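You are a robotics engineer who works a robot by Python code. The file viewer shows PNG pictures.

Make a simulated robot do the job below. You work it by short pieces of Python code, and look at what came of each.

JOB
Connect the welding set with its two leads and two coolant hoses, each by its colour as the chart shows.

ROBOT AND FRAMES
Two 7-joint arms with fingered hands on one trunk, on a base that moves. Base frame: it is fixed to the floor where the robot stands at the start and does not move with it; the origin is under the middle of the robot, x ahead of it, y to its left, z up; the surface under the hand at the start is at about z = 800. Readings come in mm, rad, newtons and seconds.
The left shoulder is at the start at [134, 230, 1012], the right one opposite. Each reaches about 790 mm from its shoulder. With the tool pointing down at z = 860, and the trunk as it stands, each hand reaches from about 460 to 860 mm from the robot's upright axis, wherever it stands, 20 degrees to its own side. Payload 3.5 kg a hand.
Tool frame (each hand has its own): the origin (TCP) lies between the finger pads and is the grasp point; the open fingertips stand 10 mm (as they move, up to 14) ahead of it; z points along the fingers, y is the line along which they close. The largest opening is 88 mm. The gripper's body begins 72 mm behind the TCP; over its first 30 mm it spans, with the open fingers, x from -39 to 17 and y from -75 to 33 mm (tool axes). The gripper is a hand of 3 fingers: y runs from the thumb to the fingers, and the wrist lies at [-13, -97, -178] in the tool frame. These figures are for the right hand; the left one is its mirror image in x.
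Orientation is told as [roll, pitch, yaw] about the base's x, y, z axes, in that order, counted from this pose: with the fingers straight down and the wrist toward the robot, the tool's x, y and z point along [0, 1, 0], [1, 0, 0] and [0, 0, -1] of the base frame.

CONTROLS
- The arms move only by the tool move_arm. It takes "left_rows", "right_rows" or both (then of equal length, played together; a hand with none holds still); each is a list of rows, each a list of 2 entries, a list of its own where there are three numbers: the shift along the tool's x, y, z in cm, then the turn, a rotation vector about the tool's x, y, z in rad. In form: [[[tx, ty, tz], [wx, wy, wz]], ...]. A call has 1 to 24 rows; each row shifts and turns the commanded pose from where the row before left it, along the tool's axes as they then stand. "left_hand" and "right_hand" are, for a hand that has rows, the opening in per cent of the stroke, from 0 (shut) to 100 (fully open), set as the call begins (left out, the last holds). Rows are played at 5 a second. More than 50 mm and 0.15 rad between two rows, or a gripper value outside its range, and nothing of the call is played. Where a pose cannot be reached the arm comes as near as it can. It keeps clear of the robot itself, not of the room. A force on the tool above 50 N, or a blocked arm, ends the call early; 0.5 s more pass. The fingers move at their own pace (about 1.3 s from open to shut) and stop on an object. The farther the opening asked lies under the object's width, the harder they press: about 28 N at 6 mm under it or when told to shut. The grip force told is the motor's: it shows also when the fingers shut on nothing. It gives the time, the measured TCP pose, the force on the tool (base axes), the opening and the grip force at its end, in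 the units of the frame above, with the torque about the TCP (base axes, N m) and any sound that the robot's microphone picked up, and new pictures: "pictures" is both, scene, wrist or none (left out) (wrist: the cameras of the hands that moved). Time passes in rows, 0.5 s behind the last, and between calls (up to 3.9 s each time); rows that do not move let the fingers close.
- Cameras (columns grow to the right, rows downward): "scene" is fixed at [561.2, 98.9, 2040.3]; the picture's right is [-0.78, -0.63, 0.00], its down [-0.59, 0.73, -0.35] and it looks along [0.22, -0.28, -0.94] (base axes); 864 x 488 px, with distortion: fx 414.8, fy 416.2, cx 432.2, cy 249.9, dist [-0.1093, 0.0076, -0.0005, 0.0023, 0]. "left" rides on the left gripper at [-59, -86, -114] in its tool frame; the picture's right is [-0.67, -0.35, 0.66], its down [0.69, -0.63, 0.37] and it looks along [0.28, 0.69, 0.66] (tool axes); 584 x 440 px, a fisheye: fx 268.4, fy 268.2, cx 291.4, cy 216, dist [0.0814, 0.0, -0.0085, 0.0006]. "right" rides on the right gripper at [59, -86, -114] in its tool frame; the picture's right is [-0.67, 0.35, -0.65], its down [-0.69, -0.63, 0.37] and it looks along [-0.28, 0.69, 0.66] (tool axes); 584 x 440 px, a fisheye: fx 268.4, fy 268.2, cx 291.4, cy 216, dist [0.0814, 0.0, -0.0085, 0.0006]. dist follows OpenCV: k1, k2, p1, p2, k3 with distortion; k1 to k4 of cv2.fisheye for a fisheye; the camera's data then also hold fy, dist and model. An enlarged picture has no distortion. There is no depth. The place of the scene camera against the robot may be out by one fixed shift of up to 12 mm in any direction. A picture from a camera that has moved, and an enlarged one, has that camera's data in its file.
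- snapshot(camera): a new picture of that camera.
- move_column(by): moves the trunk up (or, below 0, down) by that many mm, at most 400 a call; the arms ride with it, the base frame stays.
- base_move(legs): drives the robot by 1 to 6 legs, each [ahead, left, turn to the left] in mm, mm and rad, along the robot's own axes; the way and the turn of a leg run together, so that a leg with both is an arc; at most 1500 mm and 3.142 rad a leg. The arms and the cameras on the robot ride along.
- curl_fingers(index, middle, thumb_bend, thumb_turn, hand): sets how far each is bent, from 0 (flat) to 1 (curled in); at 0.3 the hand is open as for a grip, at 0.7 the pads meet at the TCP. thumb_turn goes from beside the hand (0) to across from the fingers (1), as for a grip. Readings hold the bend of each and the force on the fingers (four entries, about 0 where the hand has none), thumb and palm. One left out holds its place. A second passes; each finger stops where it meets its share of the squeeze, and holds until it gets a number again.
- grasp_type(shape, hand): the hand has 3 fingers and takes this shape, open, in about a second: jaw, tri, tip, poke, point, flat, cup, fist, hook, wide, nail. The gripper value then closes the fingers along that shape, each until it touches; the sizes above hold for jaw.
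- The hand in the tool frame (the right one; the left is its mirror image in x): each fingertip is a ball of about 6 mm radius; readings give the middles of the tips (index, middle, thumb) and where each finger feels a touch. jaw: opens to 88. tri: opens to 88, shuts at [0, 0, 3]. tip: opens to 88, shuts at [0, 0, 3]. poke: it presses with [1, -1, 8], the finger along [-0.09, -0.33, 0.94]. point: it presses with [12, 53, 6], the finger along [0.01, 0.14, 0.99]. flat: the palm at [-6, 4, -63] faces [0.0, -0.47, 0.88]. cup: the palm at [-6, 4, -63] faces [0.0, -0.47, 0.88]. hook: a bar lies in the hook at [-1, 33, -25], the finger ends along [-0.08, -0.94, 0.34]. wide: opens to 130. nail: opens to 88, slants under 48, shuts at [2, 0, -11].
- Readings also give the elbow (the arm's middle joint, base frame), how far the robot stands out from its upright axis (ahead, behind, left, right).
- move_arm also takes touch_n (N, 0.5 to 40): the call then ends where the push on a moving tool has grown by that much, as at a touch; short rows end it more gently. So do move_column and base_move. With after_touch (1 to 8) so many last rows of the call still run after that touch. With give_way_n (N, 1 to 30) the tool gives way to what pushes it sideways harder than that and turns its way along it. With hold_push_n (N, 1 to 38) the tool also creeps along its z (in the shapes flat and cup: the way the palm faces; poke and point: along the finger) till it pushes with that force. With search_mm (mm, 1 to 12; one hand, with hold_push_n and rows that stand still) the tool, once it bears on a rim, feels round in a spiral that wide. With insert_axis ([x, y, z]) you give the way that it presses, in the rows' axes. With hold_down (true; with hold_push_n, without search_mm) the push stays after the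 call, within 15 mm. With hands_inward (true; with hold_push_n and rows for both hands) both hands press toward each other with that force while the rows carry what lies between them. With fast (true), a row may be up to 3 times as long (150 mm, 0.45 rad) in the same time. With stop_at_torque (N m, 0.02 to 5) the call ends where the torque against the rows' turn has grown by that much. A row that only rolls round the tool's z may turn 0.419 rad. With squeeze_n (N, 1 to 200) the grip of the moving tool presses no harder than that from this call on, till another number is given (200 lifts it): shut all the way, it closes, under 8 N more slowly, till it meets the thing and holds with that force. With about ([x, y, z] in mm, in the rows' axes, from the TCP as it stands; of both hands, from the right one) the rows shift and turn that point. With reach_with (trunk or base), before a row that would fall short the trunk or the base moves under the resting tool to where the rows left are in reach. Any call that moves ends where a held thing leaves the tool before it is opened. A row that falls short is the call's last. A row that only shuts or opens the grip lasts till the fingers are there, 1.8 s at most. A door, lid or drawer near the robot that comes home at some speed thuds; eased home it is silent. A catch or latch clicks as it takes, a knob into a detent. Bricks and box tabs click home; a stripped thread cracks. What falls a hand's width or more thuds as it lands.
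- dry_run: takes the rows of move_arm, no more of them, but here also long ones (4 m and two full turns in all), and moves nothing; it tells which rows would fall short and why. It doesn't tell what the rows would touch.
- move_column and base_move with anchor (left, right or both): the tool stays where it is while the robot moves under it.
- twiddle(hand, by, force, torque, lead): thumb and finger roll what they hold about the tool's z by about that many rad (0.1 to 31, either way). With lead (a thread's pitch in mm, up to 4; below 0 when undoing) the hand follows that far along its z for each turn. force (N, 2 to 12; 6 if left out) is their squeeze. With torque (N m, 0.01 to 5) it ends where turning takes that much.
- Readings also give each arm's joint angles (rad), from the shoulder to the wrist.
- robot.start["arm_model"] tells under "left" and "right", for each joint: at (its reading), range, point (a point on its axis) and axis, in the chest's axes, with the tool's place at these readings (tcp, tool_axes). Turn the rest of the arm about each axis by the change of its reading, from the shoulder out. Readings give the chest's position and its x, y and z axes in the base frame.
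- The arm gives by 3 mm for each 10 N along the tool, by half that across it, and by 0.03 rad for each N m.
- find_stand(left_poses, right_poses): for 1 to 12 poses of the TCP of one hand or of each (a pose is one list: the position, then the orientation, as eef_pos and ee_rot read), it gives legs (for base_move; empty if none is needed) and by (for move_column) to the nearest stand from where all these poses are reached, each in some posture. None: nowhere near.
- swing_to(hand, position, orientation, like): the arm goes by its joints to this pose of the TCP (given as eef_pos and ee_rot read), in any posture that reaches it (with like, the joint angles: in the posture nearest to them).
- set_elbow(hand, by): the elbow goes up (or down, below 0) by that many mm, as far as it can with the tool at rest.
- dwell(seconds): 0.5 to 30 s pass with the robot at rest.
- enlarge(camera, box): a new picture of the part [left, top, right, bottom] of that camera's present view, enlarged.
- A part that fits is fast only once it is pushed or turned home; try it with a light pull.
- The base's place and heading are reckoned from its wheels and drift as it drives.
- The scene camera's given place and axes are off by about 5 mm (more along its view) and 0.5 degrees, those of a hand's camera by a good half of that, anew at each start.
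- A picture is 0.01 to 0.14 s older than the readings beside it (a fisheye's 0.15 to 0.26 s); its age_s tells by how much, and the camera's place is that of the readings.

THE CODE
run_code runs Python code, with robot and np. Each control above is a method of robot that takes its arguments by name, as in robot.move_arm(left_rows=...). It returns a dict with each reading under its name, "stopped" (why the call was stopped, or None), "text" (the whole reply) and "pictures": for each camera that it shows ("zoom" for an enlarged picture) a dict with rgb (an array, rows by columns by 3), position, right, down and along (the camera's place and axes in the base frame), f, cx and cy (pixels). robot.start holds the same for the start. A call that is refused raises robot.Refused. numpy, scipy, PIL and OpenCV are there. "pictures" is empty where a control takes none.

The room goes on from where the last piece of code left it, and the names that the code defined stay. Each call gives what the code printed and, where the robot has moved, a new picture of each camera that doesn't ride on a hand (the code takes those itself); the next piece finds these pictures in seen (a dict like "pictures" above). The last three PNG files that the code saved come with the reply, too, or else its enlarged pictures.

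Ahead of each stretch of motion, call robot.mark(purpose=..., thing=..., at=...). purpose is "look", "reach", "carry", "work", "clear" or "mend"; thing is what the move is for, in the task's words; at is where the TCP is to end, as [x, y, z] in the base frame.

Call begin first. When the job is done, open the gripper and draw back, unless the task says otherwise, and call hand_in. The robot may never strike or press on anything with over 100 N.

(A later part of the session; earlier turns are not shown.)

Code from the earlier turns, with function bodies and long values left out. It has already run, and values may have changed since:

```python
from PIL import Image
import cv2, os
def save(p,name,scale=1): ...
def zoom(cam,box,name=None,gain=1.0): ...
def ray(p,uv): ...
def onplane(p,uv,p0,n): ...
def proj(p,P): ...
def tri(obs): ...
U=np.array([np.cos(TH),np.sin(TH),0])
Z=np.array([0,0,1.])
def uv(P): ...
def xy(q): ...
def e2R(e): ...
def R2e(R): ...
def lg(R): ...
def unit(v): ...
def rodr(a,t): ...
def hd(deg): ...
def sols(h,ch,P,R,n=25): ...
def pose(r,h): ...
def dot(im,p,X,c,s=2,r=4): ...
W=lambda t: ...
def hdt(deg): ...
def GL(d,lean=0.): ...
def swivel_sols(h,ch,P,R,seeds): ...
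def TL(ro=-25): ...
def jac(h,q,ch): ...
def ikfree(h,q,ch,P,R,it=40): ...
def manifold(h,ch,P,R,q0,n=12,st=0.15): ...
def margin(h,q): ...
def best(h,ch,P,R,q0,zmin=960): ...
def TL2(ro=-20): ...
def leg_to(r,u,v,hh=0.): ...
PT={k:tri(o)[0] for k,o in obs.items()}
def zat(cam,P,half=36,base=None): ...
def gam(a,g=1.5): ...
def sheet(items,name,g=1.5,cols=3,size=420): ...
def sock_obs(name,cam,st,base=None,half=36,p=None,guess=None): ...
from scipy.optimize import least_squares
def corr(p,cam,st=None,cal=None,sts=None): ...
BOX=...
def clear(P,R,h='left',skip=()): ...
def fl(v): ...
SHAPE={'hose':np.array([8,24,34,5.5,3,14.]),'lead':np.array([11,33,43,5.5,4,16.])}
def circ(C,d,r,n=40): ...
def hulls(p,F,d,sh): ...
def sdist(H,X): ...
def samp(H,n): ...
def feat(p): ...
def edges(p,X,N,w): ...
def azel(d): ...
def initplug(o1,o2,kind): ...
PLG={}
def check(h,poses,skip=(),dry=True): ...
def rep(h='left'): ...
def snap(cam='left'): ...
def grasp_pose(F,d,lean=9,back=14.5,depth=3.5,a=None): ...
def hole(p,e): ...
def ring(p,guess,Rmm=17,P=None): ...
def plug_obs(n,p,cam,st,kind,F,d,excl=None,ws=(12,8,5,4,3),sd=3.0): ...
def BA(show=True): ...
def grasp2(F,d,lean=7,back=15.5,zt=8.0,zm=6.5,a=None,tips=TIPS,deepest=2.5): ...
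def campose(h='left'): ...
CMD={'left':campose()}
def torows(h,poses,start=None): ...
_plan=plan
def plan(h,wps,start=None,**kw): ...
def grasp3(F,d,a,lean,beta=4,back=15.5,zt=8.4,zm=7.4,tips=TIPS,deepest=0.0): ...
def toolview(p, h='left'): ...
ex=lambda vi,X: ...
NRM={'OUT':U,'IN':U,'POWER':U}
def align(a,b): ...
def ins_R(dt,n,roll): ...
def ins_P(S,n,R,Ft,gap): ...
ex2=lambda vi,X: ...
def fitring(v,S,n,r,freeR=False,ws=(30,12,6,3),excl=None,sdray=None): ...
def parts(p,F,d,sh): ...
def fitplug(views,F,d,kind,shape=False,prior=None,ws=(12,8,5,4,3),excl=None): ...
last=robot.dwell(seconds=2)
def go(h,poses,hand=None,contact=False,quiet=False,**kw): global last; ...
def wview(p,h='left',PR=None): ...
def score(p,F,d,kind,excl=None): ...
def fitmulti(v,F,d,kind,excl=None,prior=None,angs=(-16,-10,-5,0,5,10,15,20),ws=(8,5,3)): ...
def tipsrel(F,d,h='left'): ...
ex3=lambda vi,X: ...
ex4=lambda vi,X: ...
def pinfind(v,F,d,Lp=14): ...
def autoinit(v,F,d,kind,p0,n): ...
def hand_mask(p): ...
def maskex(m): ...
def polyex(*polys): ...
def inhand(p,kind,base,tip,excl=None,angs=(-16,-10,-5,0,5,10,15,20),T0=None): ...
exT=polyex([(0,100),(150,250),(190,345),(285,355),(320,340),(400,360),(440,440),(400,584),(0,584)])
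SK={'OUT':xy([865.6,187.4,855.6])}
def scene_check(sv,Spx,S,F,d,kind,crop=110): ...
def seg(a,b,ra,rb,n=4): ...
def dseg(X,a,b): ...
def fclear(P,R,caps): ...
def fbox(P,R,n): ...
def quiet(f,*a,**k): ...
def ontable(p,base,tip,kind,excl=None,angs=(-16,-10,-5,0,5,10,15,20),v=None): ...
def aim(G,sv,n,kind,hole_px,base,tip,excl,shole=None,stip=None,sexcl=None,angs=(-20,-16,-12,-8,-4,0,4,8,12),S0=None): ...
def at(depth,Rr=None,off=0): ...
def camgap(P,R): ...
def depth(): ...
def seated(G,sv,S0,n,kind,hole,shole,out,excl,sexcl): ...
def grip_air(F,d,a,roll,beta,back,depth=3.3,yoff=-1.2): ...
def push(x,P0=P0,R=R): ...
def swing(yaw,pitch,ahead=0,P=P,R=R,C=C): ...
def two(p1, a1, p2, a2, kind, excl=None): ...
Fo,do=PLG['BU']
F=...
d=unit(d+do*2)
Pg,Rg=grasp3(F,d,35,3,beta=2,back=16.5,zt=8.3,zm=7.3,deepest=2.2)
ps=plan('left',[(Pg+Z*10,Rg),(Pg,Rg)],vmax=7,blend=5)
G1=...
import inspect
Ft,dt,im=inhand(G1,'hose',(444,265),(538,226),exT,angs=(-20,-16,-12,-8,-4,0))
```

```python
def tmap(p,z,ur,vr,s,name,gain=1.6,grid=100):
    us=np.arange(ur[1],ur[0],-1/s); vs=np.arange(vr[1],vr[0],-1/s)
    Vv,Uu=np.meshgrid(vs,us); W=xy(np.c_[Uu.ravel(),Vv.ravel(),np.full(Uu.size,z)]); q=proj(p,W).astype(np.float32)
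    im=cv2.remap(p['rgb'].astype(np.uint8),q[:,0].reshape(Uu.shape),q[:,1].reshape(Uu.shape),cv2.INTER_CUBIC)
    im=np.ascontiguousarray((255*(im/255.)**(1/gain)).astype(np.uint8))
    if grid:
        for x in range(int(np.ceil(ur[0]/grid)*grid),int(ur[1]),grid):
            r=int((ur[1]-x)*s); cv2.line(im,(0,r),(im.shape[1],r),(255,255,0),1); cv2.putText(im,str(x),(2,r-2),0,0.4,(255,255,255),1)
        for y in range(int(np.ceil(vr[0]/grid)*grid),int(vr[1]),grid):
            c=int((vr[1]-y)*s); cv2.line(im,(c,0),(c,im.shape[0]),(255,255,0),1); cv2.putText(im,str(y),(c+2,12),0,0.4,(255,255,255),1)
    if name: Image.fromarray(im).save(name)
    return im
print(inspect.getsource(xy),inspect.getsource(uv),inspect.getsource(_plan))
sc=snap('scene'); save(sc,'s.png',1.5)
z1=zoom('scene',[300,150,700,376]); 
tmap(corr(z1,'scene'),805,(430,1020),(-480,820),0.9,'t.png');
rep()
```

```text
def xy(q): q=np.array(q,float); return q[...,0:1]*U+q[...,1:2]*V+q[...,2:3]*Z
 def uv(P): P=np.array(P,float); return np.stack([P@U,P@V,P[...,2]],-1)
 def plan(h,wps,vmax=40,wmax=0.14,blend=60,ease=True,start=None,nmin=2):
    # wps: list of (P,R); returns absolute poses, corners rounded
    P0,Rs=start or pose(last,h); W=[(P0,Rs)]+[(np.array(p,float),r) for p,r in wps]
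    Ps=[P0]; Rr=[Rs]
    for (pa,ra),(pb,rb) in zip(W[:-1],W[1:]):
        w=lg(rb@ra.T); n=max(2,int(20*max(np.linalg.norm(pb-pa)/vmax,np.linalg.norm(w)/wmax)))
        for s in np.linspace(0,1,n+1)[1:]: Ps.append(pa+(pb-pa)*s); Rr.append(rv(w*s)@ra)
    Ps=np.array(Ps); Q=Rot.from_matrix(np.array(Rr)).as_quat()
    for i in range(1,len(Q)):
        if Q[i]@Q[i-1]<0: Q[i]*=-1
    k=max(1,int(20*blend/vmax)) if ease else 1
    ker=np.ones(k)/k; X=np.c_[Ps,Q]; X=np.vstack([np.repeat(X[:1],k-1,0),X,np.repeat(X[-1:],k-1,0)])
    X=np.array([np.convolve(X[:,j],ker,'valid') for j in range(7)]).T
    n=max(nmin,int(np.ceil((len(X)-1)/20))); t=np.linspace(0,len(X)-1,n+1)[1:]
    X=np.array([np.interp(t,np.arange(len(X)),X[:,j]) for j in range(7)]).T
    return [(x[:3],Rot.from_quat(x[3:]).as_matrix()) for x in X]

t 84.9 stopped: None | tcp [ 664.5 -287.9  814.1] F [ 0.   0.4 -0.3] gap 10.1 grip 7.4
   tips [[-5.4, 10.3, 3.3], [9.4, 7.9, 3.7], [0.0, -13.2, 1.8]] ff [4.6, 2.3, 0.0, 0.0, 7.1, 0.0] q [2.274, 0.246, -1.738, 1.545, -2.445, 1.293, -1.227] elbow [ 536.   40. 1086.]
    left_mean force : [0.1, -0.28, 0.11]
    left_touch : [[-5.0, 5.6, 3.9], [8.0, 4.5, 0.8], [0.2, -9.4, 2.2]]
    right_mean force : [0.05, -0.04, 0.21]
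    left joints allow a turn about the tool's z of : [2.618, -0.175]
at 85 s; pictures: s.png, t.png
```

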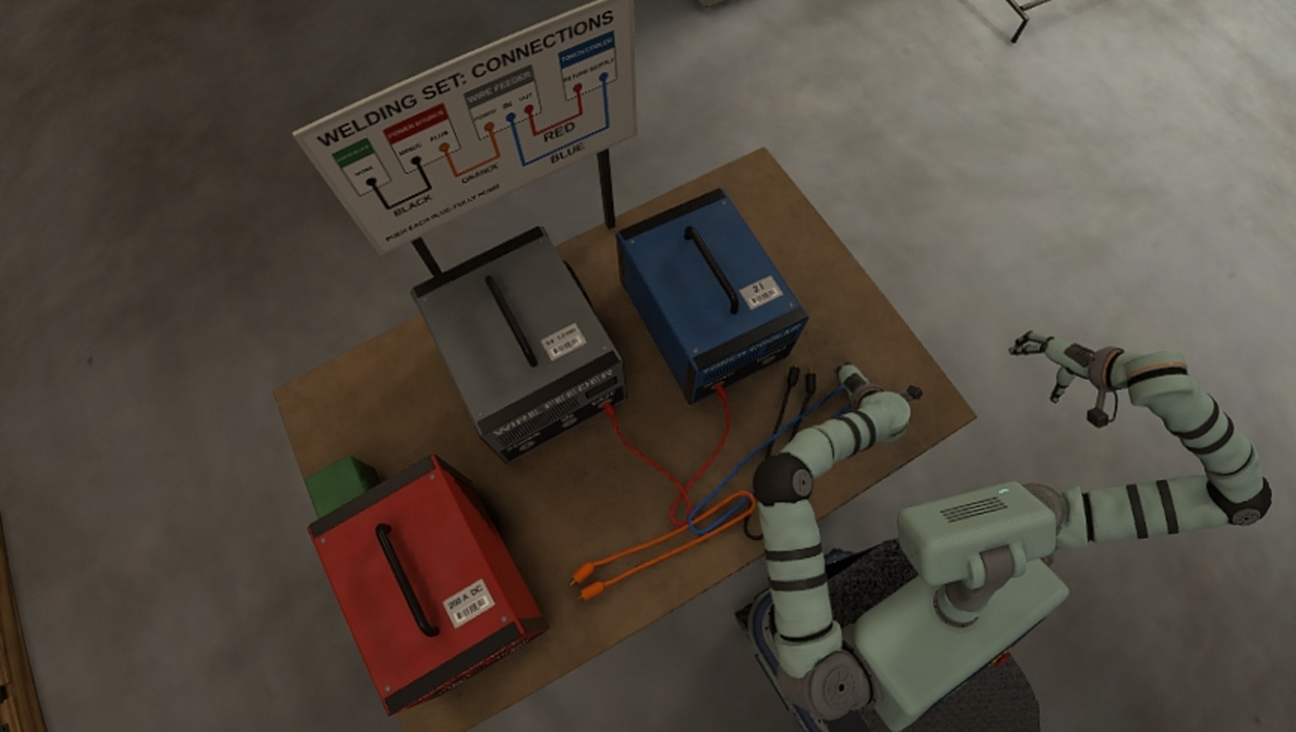

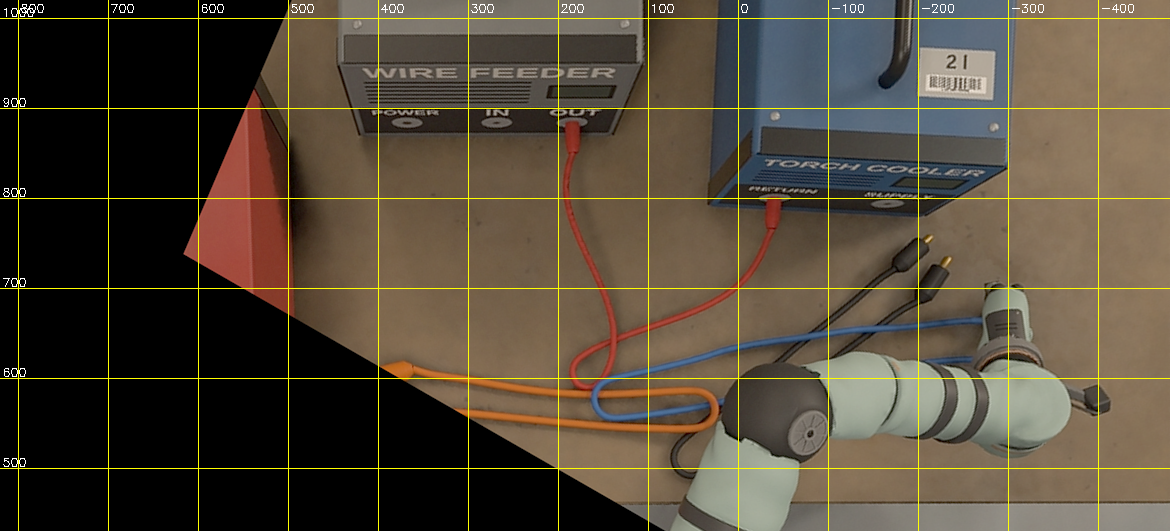

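```python
RR=16.35
src=inspect.getsource(aim).replace('16.08','RR'); exec(src)
S=xy([865.8,268,855.3]); n=U.copy()
def heldpose(Fuv,az,pitch=0,roll=0,Ft=None,dt=None):
    Ft=globals()['Ft'] if Ft is None else Ft; dt=globals()['dt'] if dt is None else dt
    h=hdt(az); R=ins_R(dt,h,roll); R=rodr(np.cross(h,Z),np.radians(pitch))@R
    return xy(Fuv)-R@Ft,R
Rn=ins_R(dt,n,0); Pn=ins_P(S,n,Rn,Ft,26); print(uv(Pn),camgap(Pn,Rn),camgap(ins_P(S,n,Rn,Ft,0),Rn))
P0,R0=CMD['left']; print('now',uv(P0+R0@Ft),azel(R0@dt))
wps=[(P0+Z*45,R0),heldpose([700,-130,970],-55,-5),heldpose([740,90,990],-20,0),heldpose([800,255,900],0,0),(Pn,Rn)]
ps=plan('left',wps,vmax=45,wmax=0.14,blend=70)
check('left',ps[2:],skip=()); 
print([clear(p,r) for p,r in ps])
print(robot.dry_run(left_rows=torows('left',ps))['text'])
```

```text
[823.189 271.154 855.396] 58.4 32.4
now [ 663.563 -304.991  808.896] (-79.7, -16.5)
16 rows; least clearance (28.7, 'feeder', 0, 15) | every row is in reach
[(16.3, 'table', 1), (49.3, 'table', 1), (73.0, 'cooler', 5), (70.0, 'cooler', 5), (67.4, 'cooler', 5), (65.9, 'cooler', 5), (62.4, 'cooler', 3), (58.4, 'cooler', 0), (52.7, 'cooler', 0), (47.3, 'cooler', 0), (60.9, 'cooler', 0), (74.1, 'cooler', 2), (93.2, 'cooler', 6), (90.8, 'feeder', 0), (78.7, 'feeder', 0), (61.9, 'feeder', 0), (38.2, 'feeder', 0), (28.7, 'feeder', 0)]
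every row is in reach
left fingertips at the last pose, as now bent (base frame): [[875.0, -39.0, 856.0], [864.0, -36.0, 848.0], [861.0, -58.0, 854.0]]
at 85 s; pictures: scene
```

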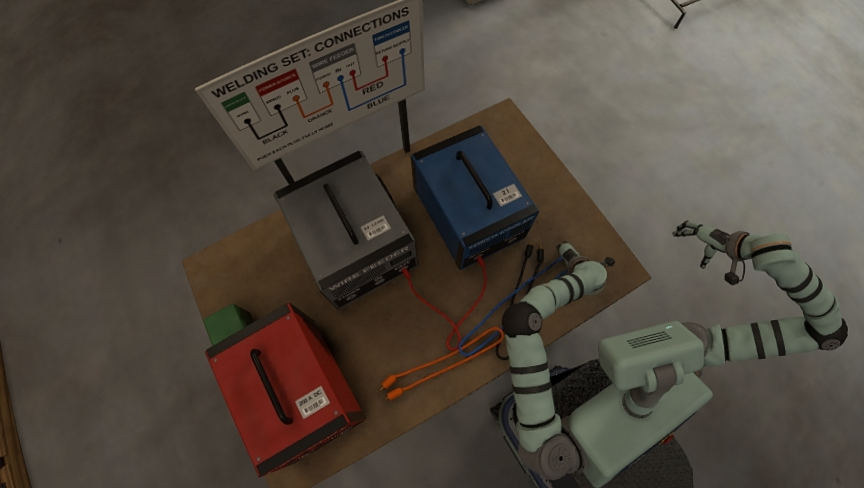

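```python
robot.mark(purpose='carry',thing='blue hose plug to the wire feeder IN socket',at=[float(x) for x in at0] if False else [float(x) for x in ins_P(S,n,Rn,Ft,0)])
go('left',ps)
G=zoom('left',[255,175,395,315]); sv=zat('scene',S,8); w=snap('left')
sheet([G,sv],'a1.png',1.8); sheet([w],'w.png',1.5)
```

```text
t 89.6 stopped: None | tcp [823.7 270.1 854.7] F [ 0.6  0.  -0.2] gap 7.9 grip 6.7
   tips [[-4.3, 9.7, 4.6], [9.8, 7.6, 4.0], [1.0, -13.9, 2.7]] ff [4.5, 2.7, 0.0, 0.1, 6.9, 0.0] q [2.149, 1.248, -1.986, 1.656, -2.606, 1.532, -0.808] elbow [ 475.  328. 1097.]
    left_touch : [[-5.8, 6.2, 3.4], [8.3, 4.3, 3.2], [1.2, -10.2, 2.4]]
    left joints allow a turn about the tool's z of : [0.524, -4.014]
   miss [29.9  1.8 16.8] [  0.08 -22.55 -11.6 ]
at 90 s; pictures: scene, a1.png, w.png
```

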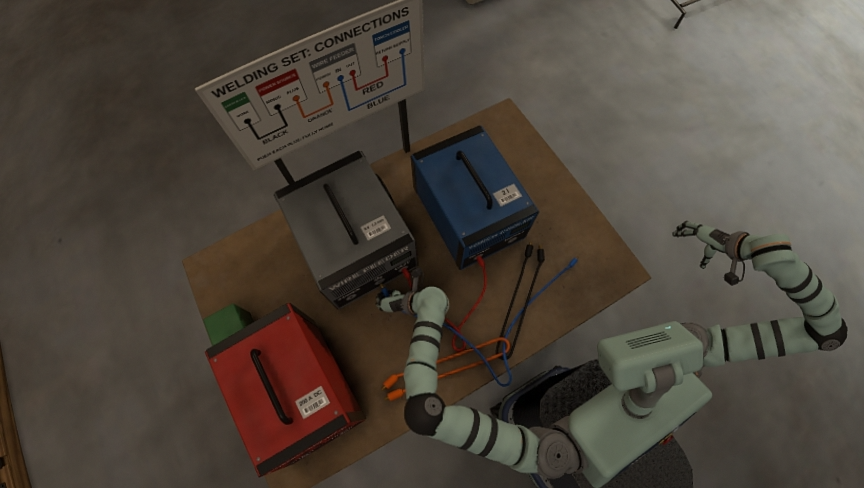

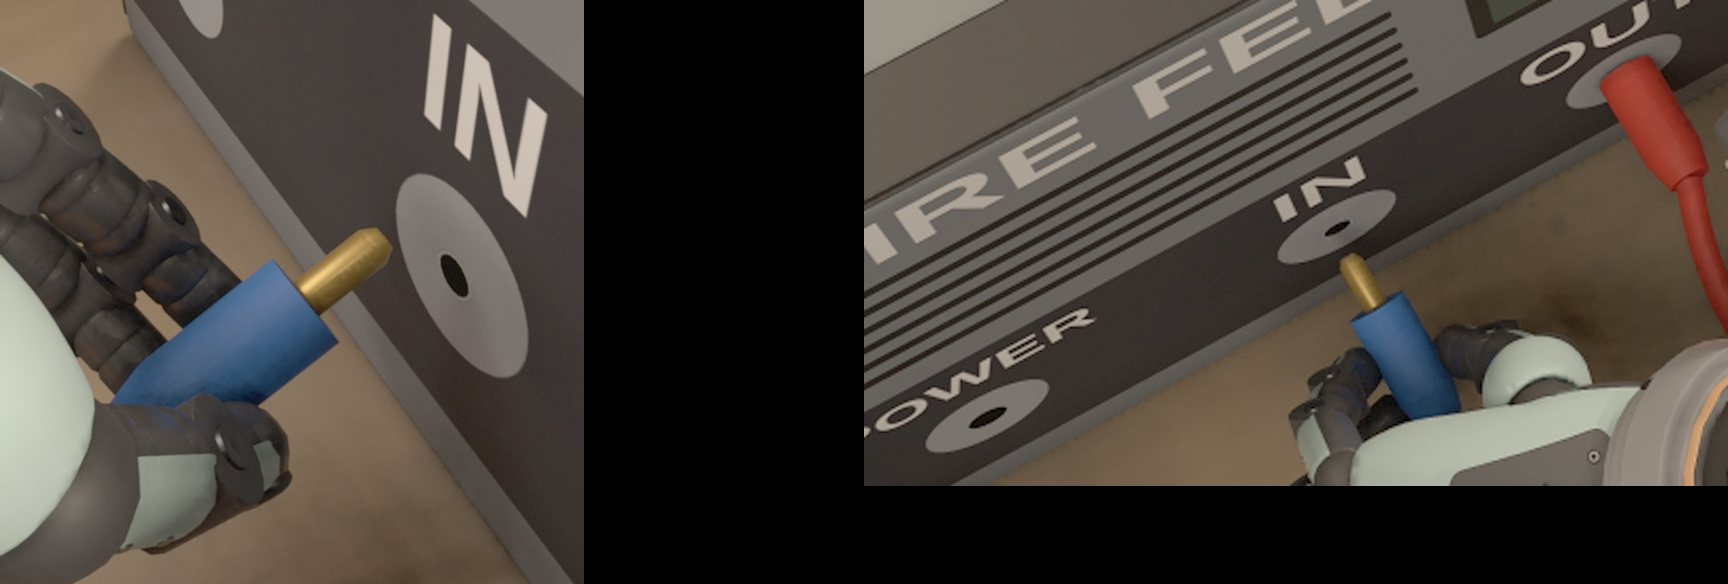

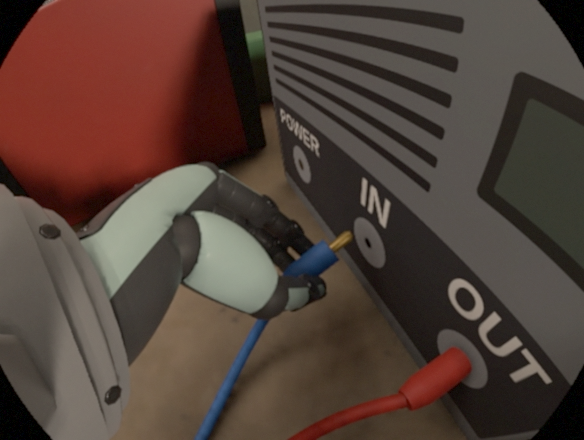

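```python
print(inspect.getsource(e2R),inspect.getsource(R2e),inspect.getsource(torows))
R0=np.array([[0,1,0],[1,0,0],[0,0,-1.]])
Pc,Rc=campose(); print(uv(Pc-ps[-1][0]),np.degrees(lg(Rc@ps[-1][1].T)))
CMD['left']=(ps[-1][0]+0.5*((Pc+pose(last,'left')[0])/2-ps[-1][0]),ps[-1][1])
exA=polyex([(0,60),(60,190),(95,400),(190,392),(250,400),(292,440),(290,500),(150,560),(0,584)])
sexA=polyex([(480,486),(500,440),(560,415),(700,395),(864,380),(864,486)])
S,Ft,dt=aim(G,sv,n,'hose',(454,275),(308,302),(386,238),exA,shole=(473,228),stip=(487,256),sexcl=sexA,angs=(-12,-8,-4,0,4,8),S0=S)
```

```text
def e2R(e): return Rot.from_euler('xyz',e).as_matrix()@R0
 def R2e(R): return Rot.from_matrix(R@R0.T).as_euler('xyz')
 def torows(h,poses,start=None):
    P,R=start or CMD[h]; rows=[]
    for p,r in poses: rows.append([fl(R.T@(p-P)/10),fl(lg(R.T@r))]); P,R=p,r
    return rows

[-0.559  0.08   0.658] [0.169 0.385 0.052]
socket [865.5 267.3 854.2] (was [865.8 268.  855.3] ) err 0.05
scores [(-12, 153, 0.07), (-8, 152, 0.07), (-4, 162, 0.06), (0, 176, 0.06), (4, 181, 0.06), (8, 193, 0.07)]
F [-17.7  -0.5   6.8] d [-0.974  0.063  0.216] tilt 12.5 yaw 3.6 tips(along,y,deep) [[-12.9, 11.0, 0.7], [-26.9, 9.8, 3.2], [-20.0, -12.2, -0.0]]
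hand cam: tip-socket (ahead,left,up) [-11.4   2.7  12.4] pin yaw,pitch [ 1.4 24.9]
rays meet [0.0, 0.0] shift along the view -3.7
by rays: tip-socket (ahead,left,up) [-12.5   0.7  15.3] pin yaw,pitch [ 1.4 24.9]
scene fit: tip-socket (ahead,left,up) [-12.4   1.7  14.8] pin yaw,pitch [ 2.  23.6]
at 90 s; pictures: a1.png
```

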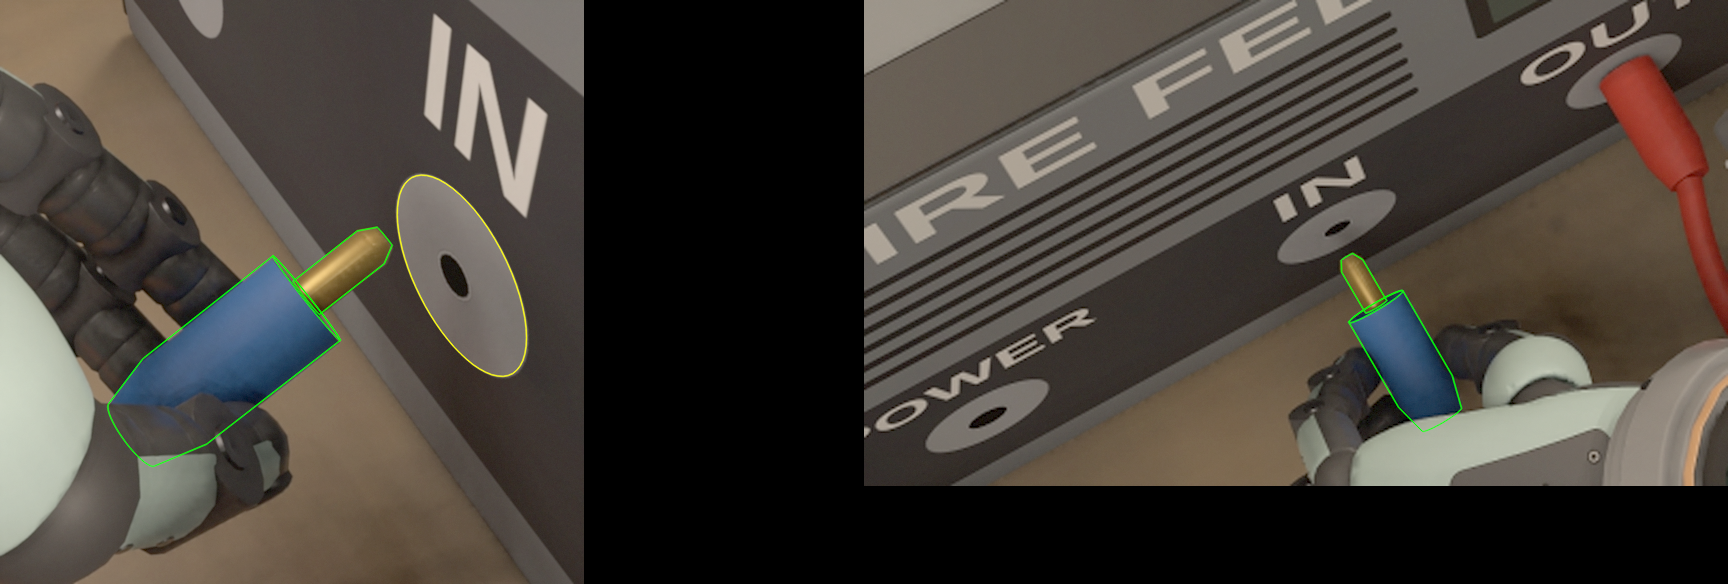

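```python
def aim2(G,sv,n,kind,hole_px,excl,shole,sexcl,S0,F0,d0,ringex=None,sringex=None,rr=None,show=True):
    rr=rr or RR
    v=wview(G); P,R=CMD['left']; o=np.array(v['position']); l=np.cross(Z,n); Lp=SHAPE[kind][5]
    S,_,e=fitring(v,o+ray(v,hole_px)[0]*np.linalg.norm(S0-o),n,rr,ws=(12,6,3,3),excl=ringex)
    vs=corr(sv,'scene'); vs['position']=vs['position']-(onplane(vs,shole,S,vs['along'])-S)
    for w in (6,4,3):
        H=proj(vs,circ(S,n,rr,80)); X,N=samp(H,80); k=np.ones(len(X),bool) if sringex is None else ~sringex(X)
        E,ok=edges(vs,X[k],N[k],w); E=E[ok]; a,b=np.array(vs['right']),np.array(vs['down'])
        sol=least_squares(lambda x:sdist(proj(vs,circ(S+a*x[0]+b*x[1],n,rr,160)),E),[0,0],loss='cauchy',f_scale=1.0); vs['position']=vs['position']-a*sol.x[0]-b*sol.x[1]
    F,d,_,ims,e2=fitplug([v,vs],F0,d0,kind,excl=lambda vi,X:(excl if vi==0 else sexcl)(0,X),ws=(8,6,4,3,3))
    pr=lambda s,F,d:print(s,'tip-socket (ahead,left,up)',np.array([(F+d*Lp-S)@n,(F+d*Lp-S)@l,(F+d*Lp-S)[2]]).round(1),'pin yaw,pitch',np.degrees([np.arcsin(d@l),np.arcsin(d[2])]).round(1))
    print('socket',uv(S).round(1),'err',round(e,2),round(e2,2),'scene hole px',proj(vs,S).round(1)); pr('joint:',F,d)
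    f=[fitplug([p],F,d,kind,excl=x,ws=(4,3),prior=lambda F_,d_,p=p:np.r_[(F_-F)@unit(F-p['position'])/0.05,(d_-d)@unit(F-p['position'])/0.005]) for p,x in ((v,excl),(vs,sexcl))]
    X,er=tri([(p,proj(p,q[0]+q[1]*Lp)[0]) for p,q in zip((v,vs),f)]); nn=[np.cross(q[1],unit(q[0]-p['position'])) for p,q in zip((v,vs),f)]; dn=unit(np.cross(*nn)); dn*=np.sign(dn@d)
    pr('crossed:',X-dn*Lp,dn); print('   rays',er)
    for im,p in zip(ims,(v,vs)): cv2.polylines(im,[np.round(proj(p,circ(S,n,rr,60))*8).astype(np.int32)],True,(255,255,0),1,cv2.LINE_AA,3)
    if show: sheet(ims,'a1.png',1.8)
    d2=unit(d+dn); tip=(X+F+d*Lp)/2; F2=tip-d2*Lp
    T_=P+np.array(last['left_fingertips'])@R.T-F2; up=unit(Z-d2*(d2@Z)); print('tips(along,left,up)',np.c_[T_@d2,T_@np.cross(up,d2),T_@up].round(1).tolist())
    return S,R.T@(F2-P),R.T@d2
P,R=CMD['left']
S,Ft,dt=aim2(G,sv,n,'hose',(454,275),exA,(473,228),sexA,S,P+R@Ft,R@dt)
print(Ft,dt)
```

```text
socket [865.5 267.3 854.2] err 0.06 0.12 scene hole px [[472.6 226.5]]
joint: tip-socket (ahead,left,up) [-12.1   1.8  13.5] pin yaw,pitch [ 2.3 23.6]
crossed: tip-socket (ahead,left,up) [-12.1   1.8  13.7] pin yaw,pitch [ 2.1 24.3]
   rays [0.1, 0.1]
tips(along,left,up) [[-12.5, 12.2, -2.9], [-26.5, 11.1, -5.5], [-19.9, -10.9, -1.5]]
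[-17.956  -1.568   5.304] [-0.97   0.078  0.231]
at 90 s; pictures: a1.png
```

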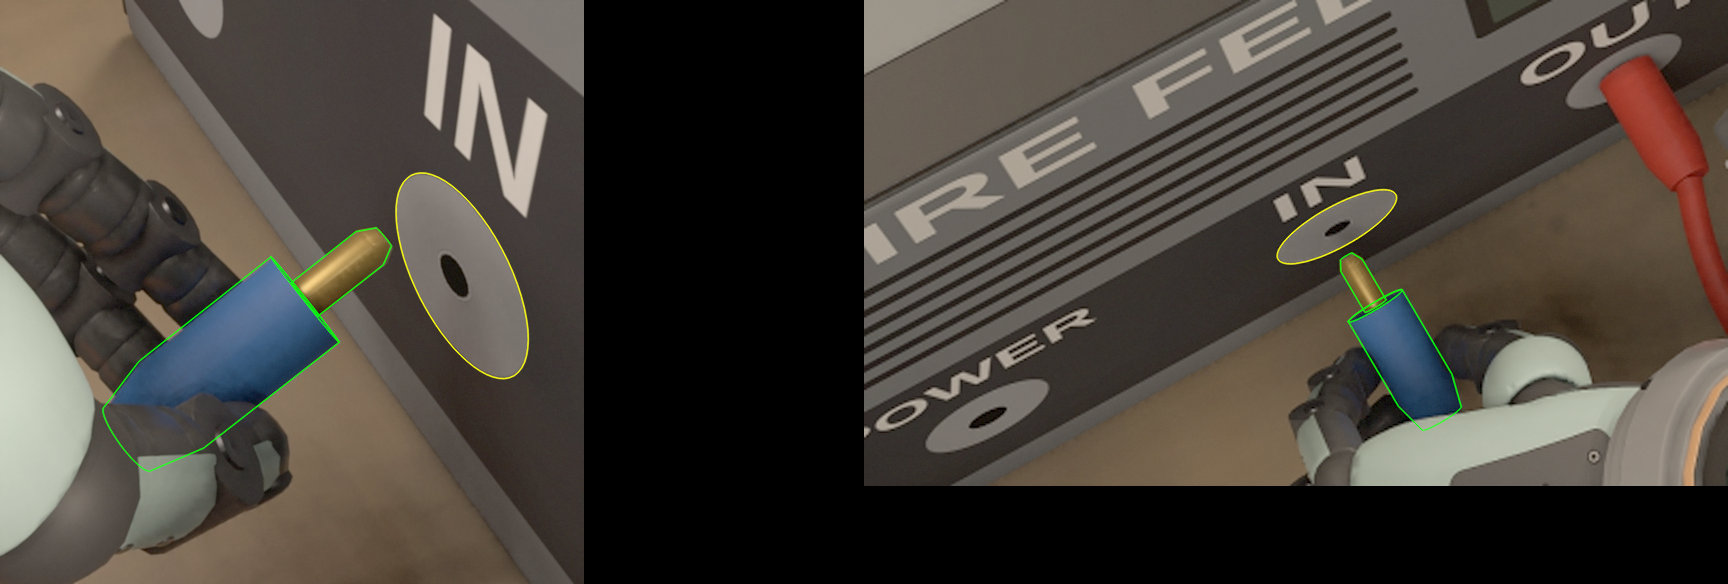

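```python
Lp=14; tip_t=Ft+dt*Lp; l=np.cross(Z,n)
Rn=rodr(-l,np.radians(12))@ins_R(dt,n,0); dw=Rn@dt; print(azel(dw))
def along(s,R_=None): 
    R_=Rn if R_ is None else R_; return (S+n*1.0+dw*s-R_@tip_t,R_)
ps=plan('left',[along(-6)],vmax=9,wmax=0.1,blend=9)+[along(s) for s in (-3.5,-1,1.5,4,5.5)]
print(len(ps),[camgap(*p) for p in ps]); check('left',ps)
go('left',ps,contact=True,touch_n=3); depth()
G=zoom('left',[255,175,395,315]); sv=zat('scene',S,8); sheet([G,sv],'a1.png',1.8)
```

```text
(0.0, 12.0)
9 [53.7, 43.1, 32.6, 28.2, 25.7, 23.3, 20.9, 18.4, 16.9]
9 rows; least clearance (11.7, 'feeder', 0, 8) | every row is in reach
t 91.8 stopped: stopped in row 8 (left hand): the force on the tool changed by as much as was asked; the commanded pose now lies on the row's line, as far along as the tool got | tcp [834.6 270.1 846.9] F [-0.2  0.7  0.3] gap 8.6 grip 7.2
   tips [[-4.7, 9.7, 2.4], [9.1, 7.8, 4.8], [0.0, -14.3, 1.7]] ff [5.1, 2.6, 0.1, 0.0, 7.5, 0.0] q [2.152, 1.148, -1.991, 1.459, -2.416, 1.55, -1.101] elbow [ 493.  301. 1098.]
    left_touch : [[-4.7, 6.1, 4.4], [6.7, 4.0, 2.7], [1.3, -9.9, 2.1]]
    left joints allow a turn about the tool's z of : [3.491, -1.396]
    stopped in row 8 (left hand) : the force on the tool changed by as much as was asked; the commanded pose now lies on the row's line, as far along as the tool got
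   miss [-5.3 -0.  -2.6] [ 0.13  0.02 -0.01]
tip (in,left,up) [ 1.1 -0.1 -1.5]
at 92 s; pictures: scene, a1.png
```

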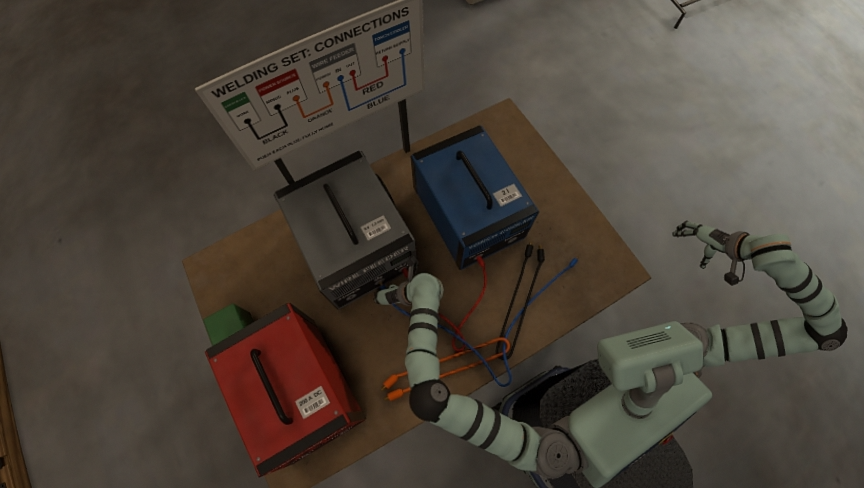

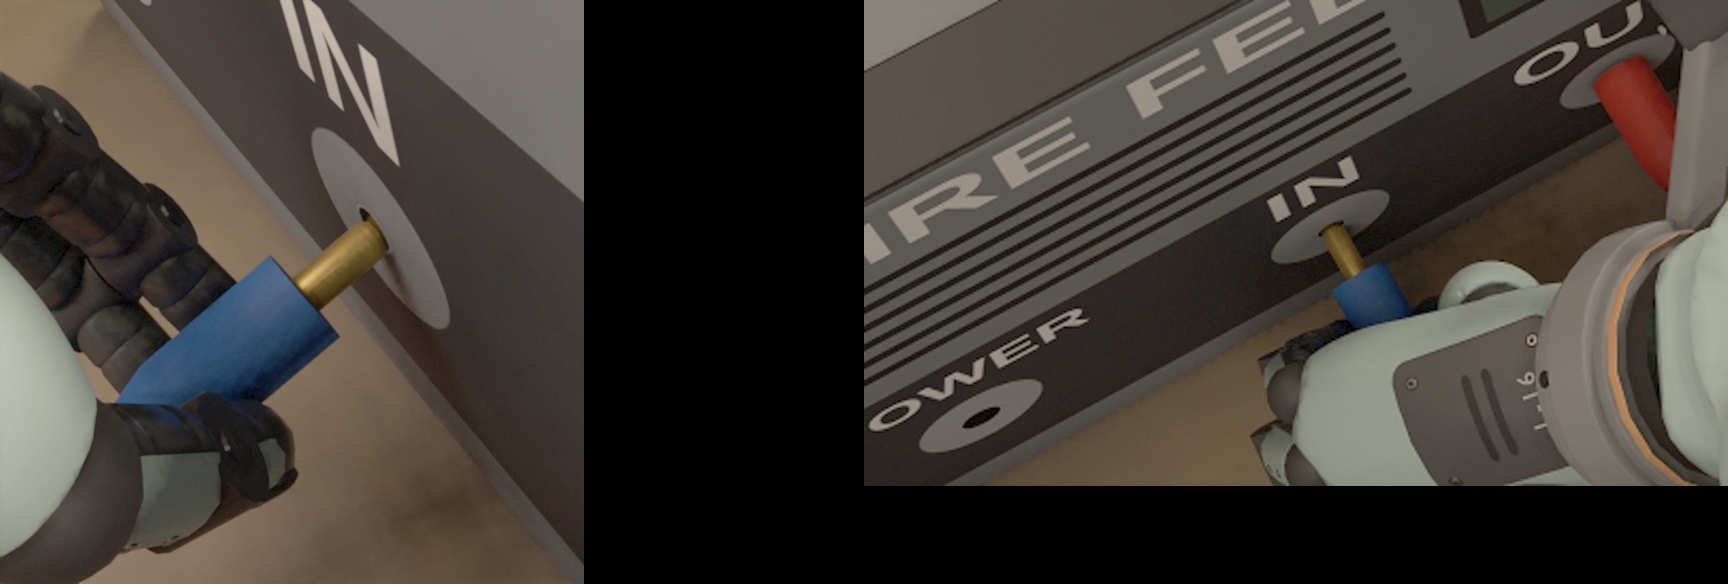

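```python
gc=Ft-dt*20
def lev(dep,pit,dtilt,dz=0,dl=0):
    R_=rodr(-l,np.radians(dtilt))@Rn; d_=rodr(-l,np.radians(pit))@n
    return (S+n*dep-d_*34+Z*dz+l*dl-R_@gc,R_)
ps=[lev(2.2,11,0,0.3),lev(3.2,8.5,0.7,0.4),lev(4.2,5.5,1.5,0.5),lev(5.3,2.5,2.3,0.6),lev(6.3,0,3,0.6),lev(7.5,-0.5,3.6,0.6)]
print([camgap(*p) for p in ps])
go('left',ps,contact=True,touch_n=7)
G=zoom('left',[255,175,395,315]); sv=zat('scene',S,8); sheet([G,sv],'a1.png',1.8)
```

```text
[21.2, 22.1, 23.1, 24.0, 24.6, 24.8]
t 93.5 stopped: None | tcp [838.8 271.1 857.8] F [-4.4  0.3 -2.5] gap 9.2 grip 7.6
   tips [[-4.7, 9.7, 2.4], [8.8, 6.9, 2.4], [1.5, -14.1, 2.2]] ff [4.3, 2.4, 0.0, 0.0, 7.3, 0.0] q [2.157, 1.164, -1.983, 1.477, -2.449, 1.534, -1.054] elbow [ 492.  307. 1101.]
    left_touch : [[-5.1, 5.1, 4.2], [6.8, 2.8, 2.2], [2.5, -10.3, 1.6]]
    left joints allow a turn about the tool's z of : [0.873, -1.571]
   miss [-1.7  0.3  1.5] [0.12 0.51 0.16]
at 93 s; pictures: scene, a1.png
```

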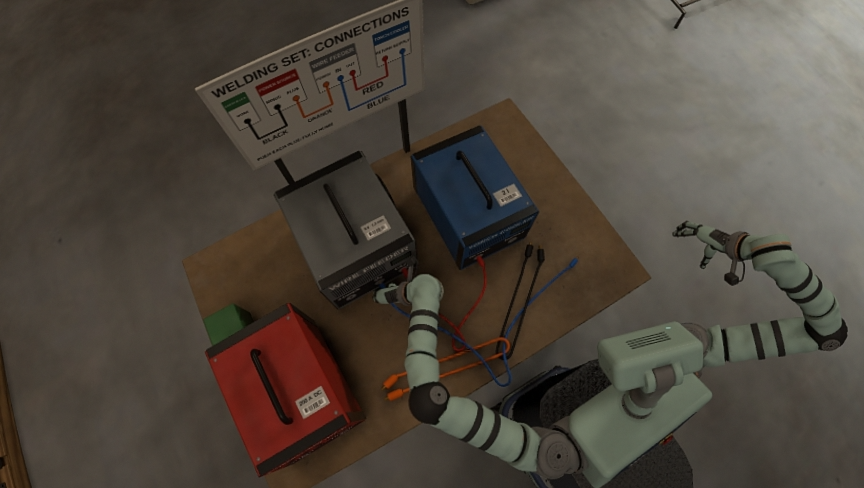

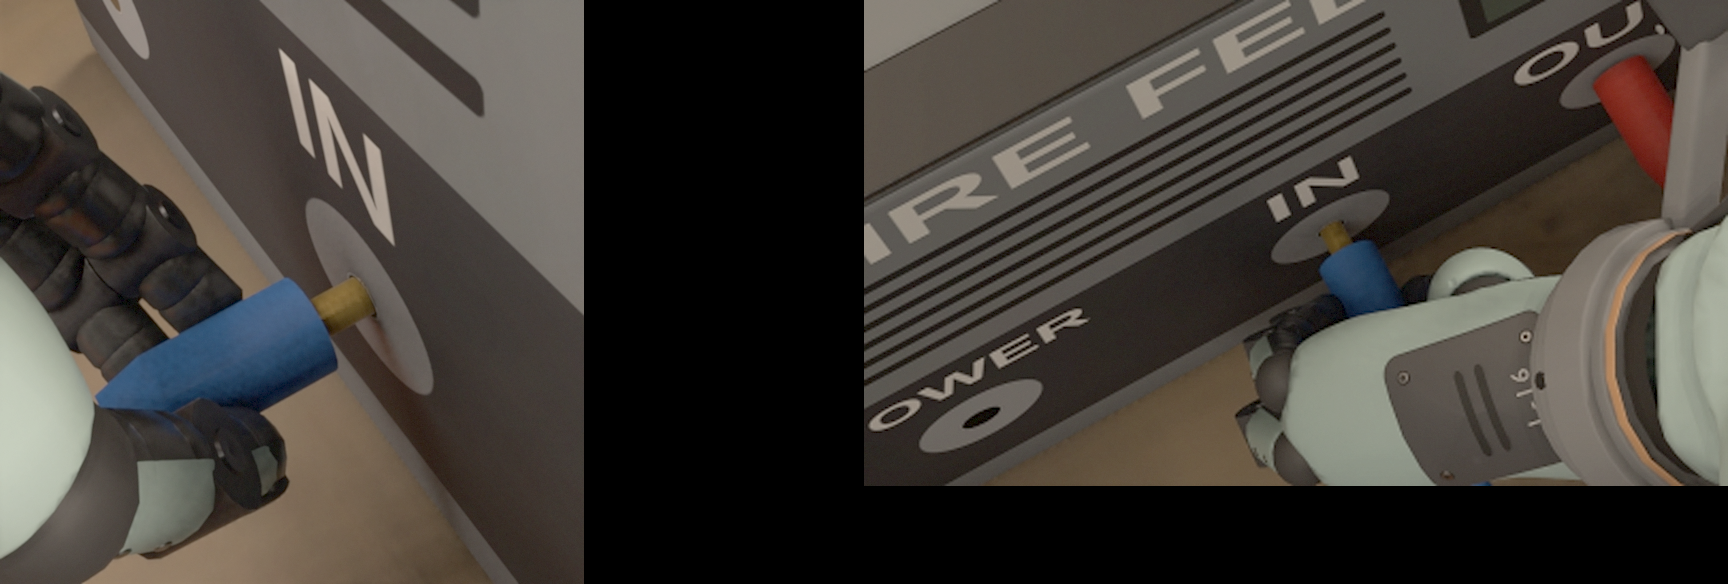

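```python
exB=polyex([(0,80),(60,220),(95,400),(190,398),(250,405),(292,440),(290,500),(150,560),(0,584)],[(352,270),(400,240),(420,330),(376,322)])
sexB=polyex([(420,486),(430,330),(470,315),(560,295),(864,240),(864,486)],[(450,232),(480,218),(470,195),(440,210)])
S2,F,d=seated(G,sv,S,n,'hose',(362,296),(466,226.5),8,exB,sexB)
Pm=(campose()[0]+pose(last,'left')[0])/2; R=pose(last,'left')[1]; T_=Pm+np.array(last['left_fingertips'])@R.T-F; print(np.c_[T_@n,T_@l,T_[:,2]].round(1))
```

```text
socket [865.6 267.3 855.4] face (ahead,left,up) [-9.   0.2  0.7] yaw,pitch [-0.3 -2.4] err 0.12
[[-12.1  12.4   2.2]
 [-24.2  10.6  -4.3]
 [-19.4 -10.9  -1. ]]
at 93 s; pictures: a1.png
```

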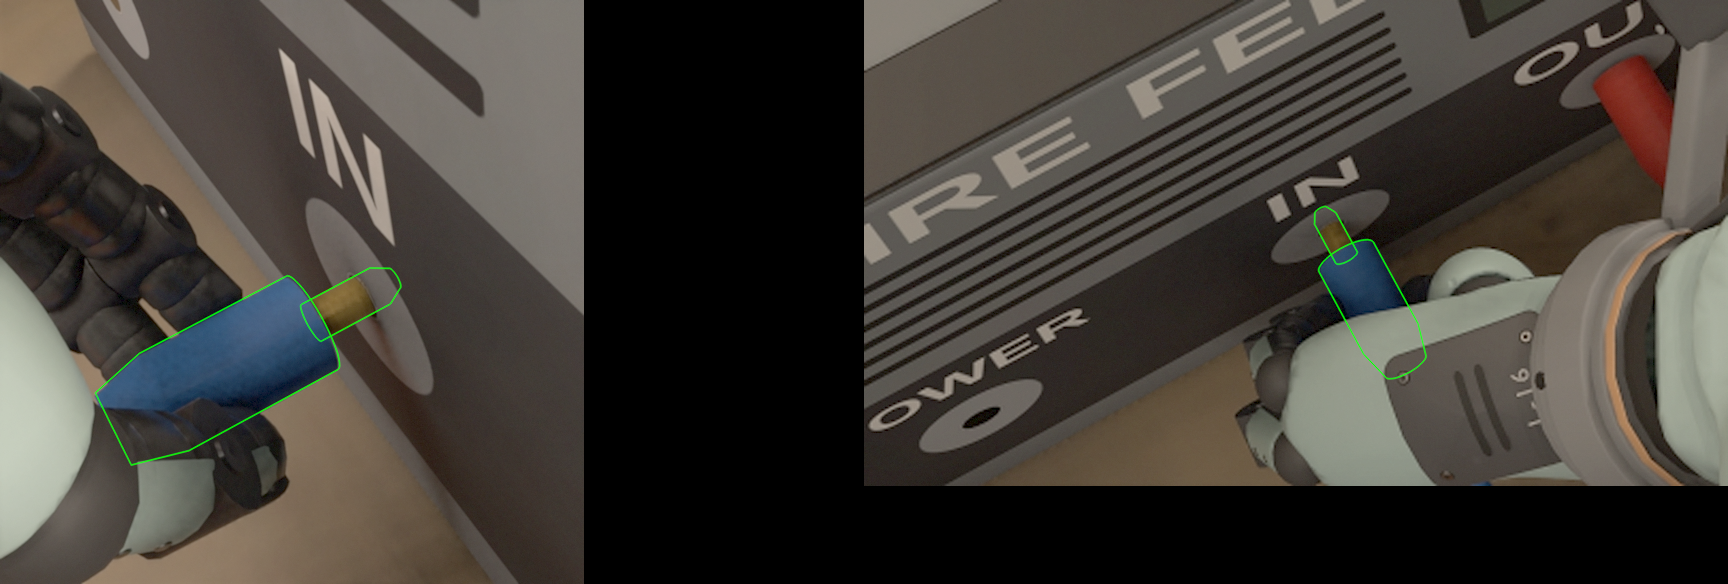

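```python
robot.mark(purpose='work',thing='press the blue hose plug home in IN',at=fl(CMD['left'][0]+n*9))
def pushrows(steps,base=None):
    P,R=base or CMD['left']; c=P+R@gc; out=[]
    for a,lat,dz,yw in steps:
        R_=rodr(Z,np.radians(yw))@R; out.append((c+n*a+l*lat+Z*dz-R_@gc,R_))
    return out
B0=CMD['left']
st=[(0,0,-0.7,0),(0.5,0,-1.2,0)]+[(0.5+2.5*k,-0.35*k,-1.2-0.18*k,0.5*k) for k in range(1,8)]
ps=pushrows(st); print([camgap(*p) for p in ps])
go('left',ps,hand=0,contact=True,touch_n=22,squeeze_n=20)
if not last['stopped']: CMD['left']=ps[-1]
G=zoom('left',[255,175,395,315]); sv=zat('scene',S,8); sheet([G,sv],'a1.png',1.8)
```

```text
[24.8, 24.3, 21.0, 17.8, 14.5, 11.2, 7.9, 4.7, 1.4]
t 95.8 stopped: None | tcp [851.  269.6 854.4] F [-22.9   1.9  -1.7] gap 6.2 grip 20.1
   tips [[-4.3, 9.0, 2.4], [10.1, 7.5, 3.8], [3.9, -11.9, 2.0]] ff [14.4, 6.6, 0.1, 0.0, 19.0, 0.0] q [2.131, 1.084, -1.976, 1.356, -2.421, 1.559, -1.058] elbow [ 507.  290. 1093.]
    left_touch : [[-3.4, 5.5, 2.8], [8.6, 4.2, 2.2], [4.3, -9.2, 0.9]]
    left joints allow a turn about the tool's z of : [1.047, -1.047]
    heard : snap
   miss [-7.4  2.   0.7] [0.01 0.18 0.15]
at 96 s; pictures: scene, a1.png
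```

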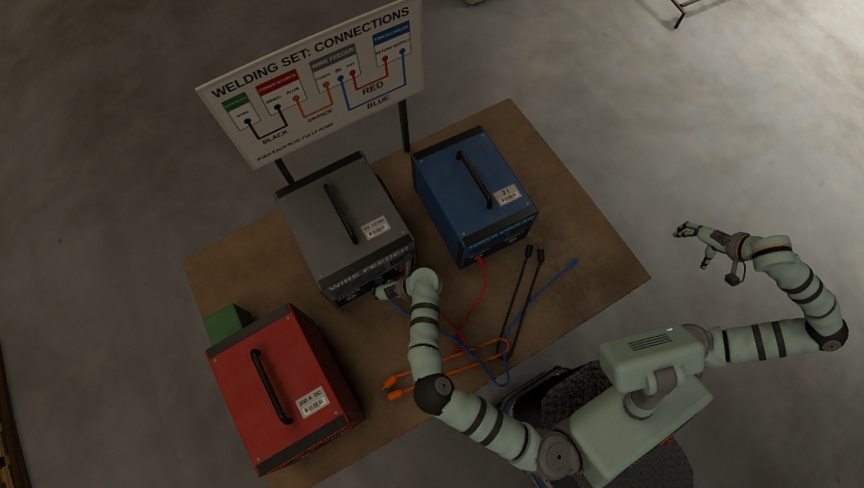

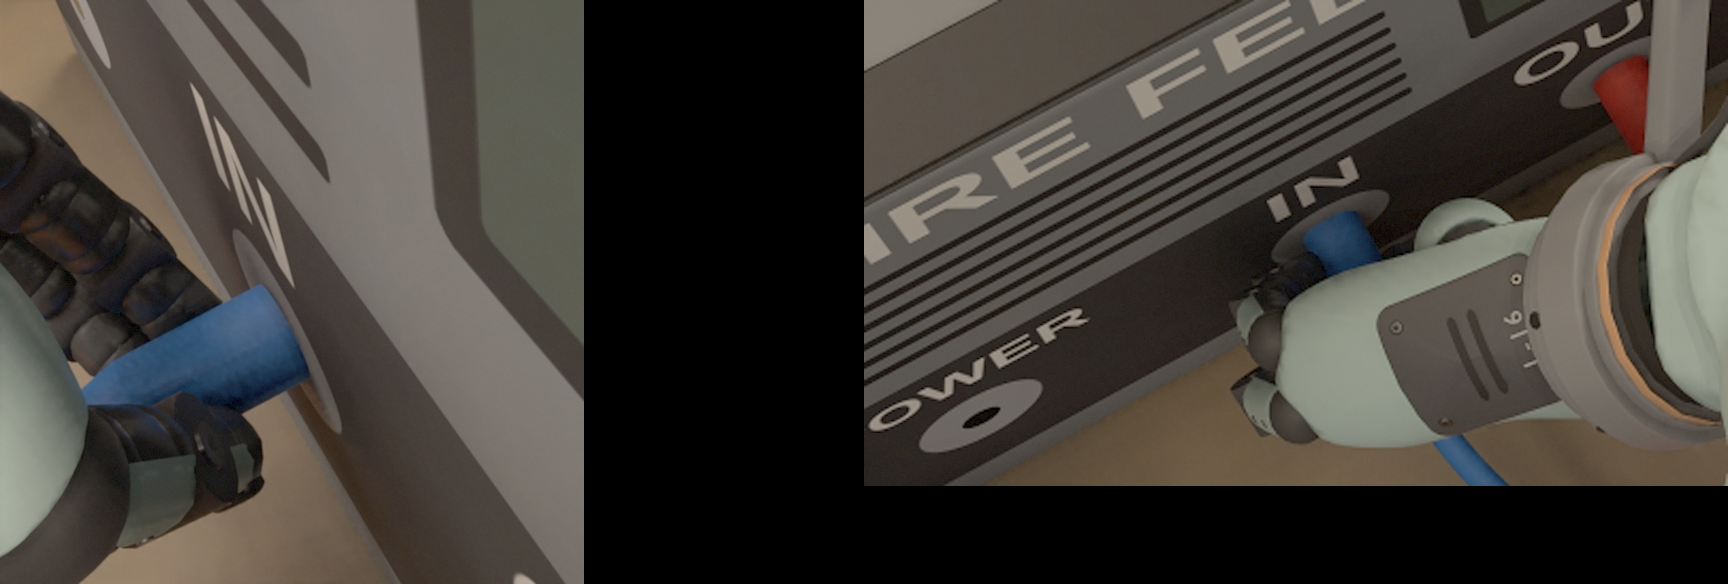

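```python
robot.mark(purpose='work',thing='light pull on the blue plug in IN',at=fl(CMD['left'][0]-n*12))
ps=pushrows([(13,-1.6,-2,2.5),(8,-0.8,-1.6,1.5),(5.5,-0.4,-1.3,1),(5.5,-0.4,-1.3,1),(5.5,-0.4,-1.3,1)],B0)
go('left',ps,contact=True); CMD['left']=ps[-1]
G=zoom('left',[255,175,395,315]); sv=zat('scene',S,8); sheet([G,sv],'a1.png',1.8)
z1=zoom('scene',[330,290,560,420]); sheet([z1],'b.png',1.7)
```

```text
t 96.9 stopped: None | tcp [848.2 269.7 854.7] F [ 0.2  1.1 -4. ] gap 6.2 grip 20.2
   tips [[-7.3, 8.0, 3.3], [9.4, 5.7, 3.3], [1.1, -12.2, 2.0]] ff [14.8, 4.8, 0.0, 0.0, 19.2, 0.0] q [2.145, 1.136, -1.977, 1.435, -2.443, 1.532, -1.051] elbow [ 497.  303. 1100.]
    left_mean force : [0.15, 0.99, -3.27]
    left_touch : [[-7.2, 6.9, 4.0], [8.4, 4.5, 1.8], [1.6, -8.7, 1.6]]
    right_mean force : [0.01, 0.1, -0.14]
    left joints allow a turn about the tool's z of : [0.873, -1.396]
   miss [ 1.4  0.6 -0.3] [-0.11  0.17  0.19]
at 97 s; pictures: scene, a1.png, b.png
```

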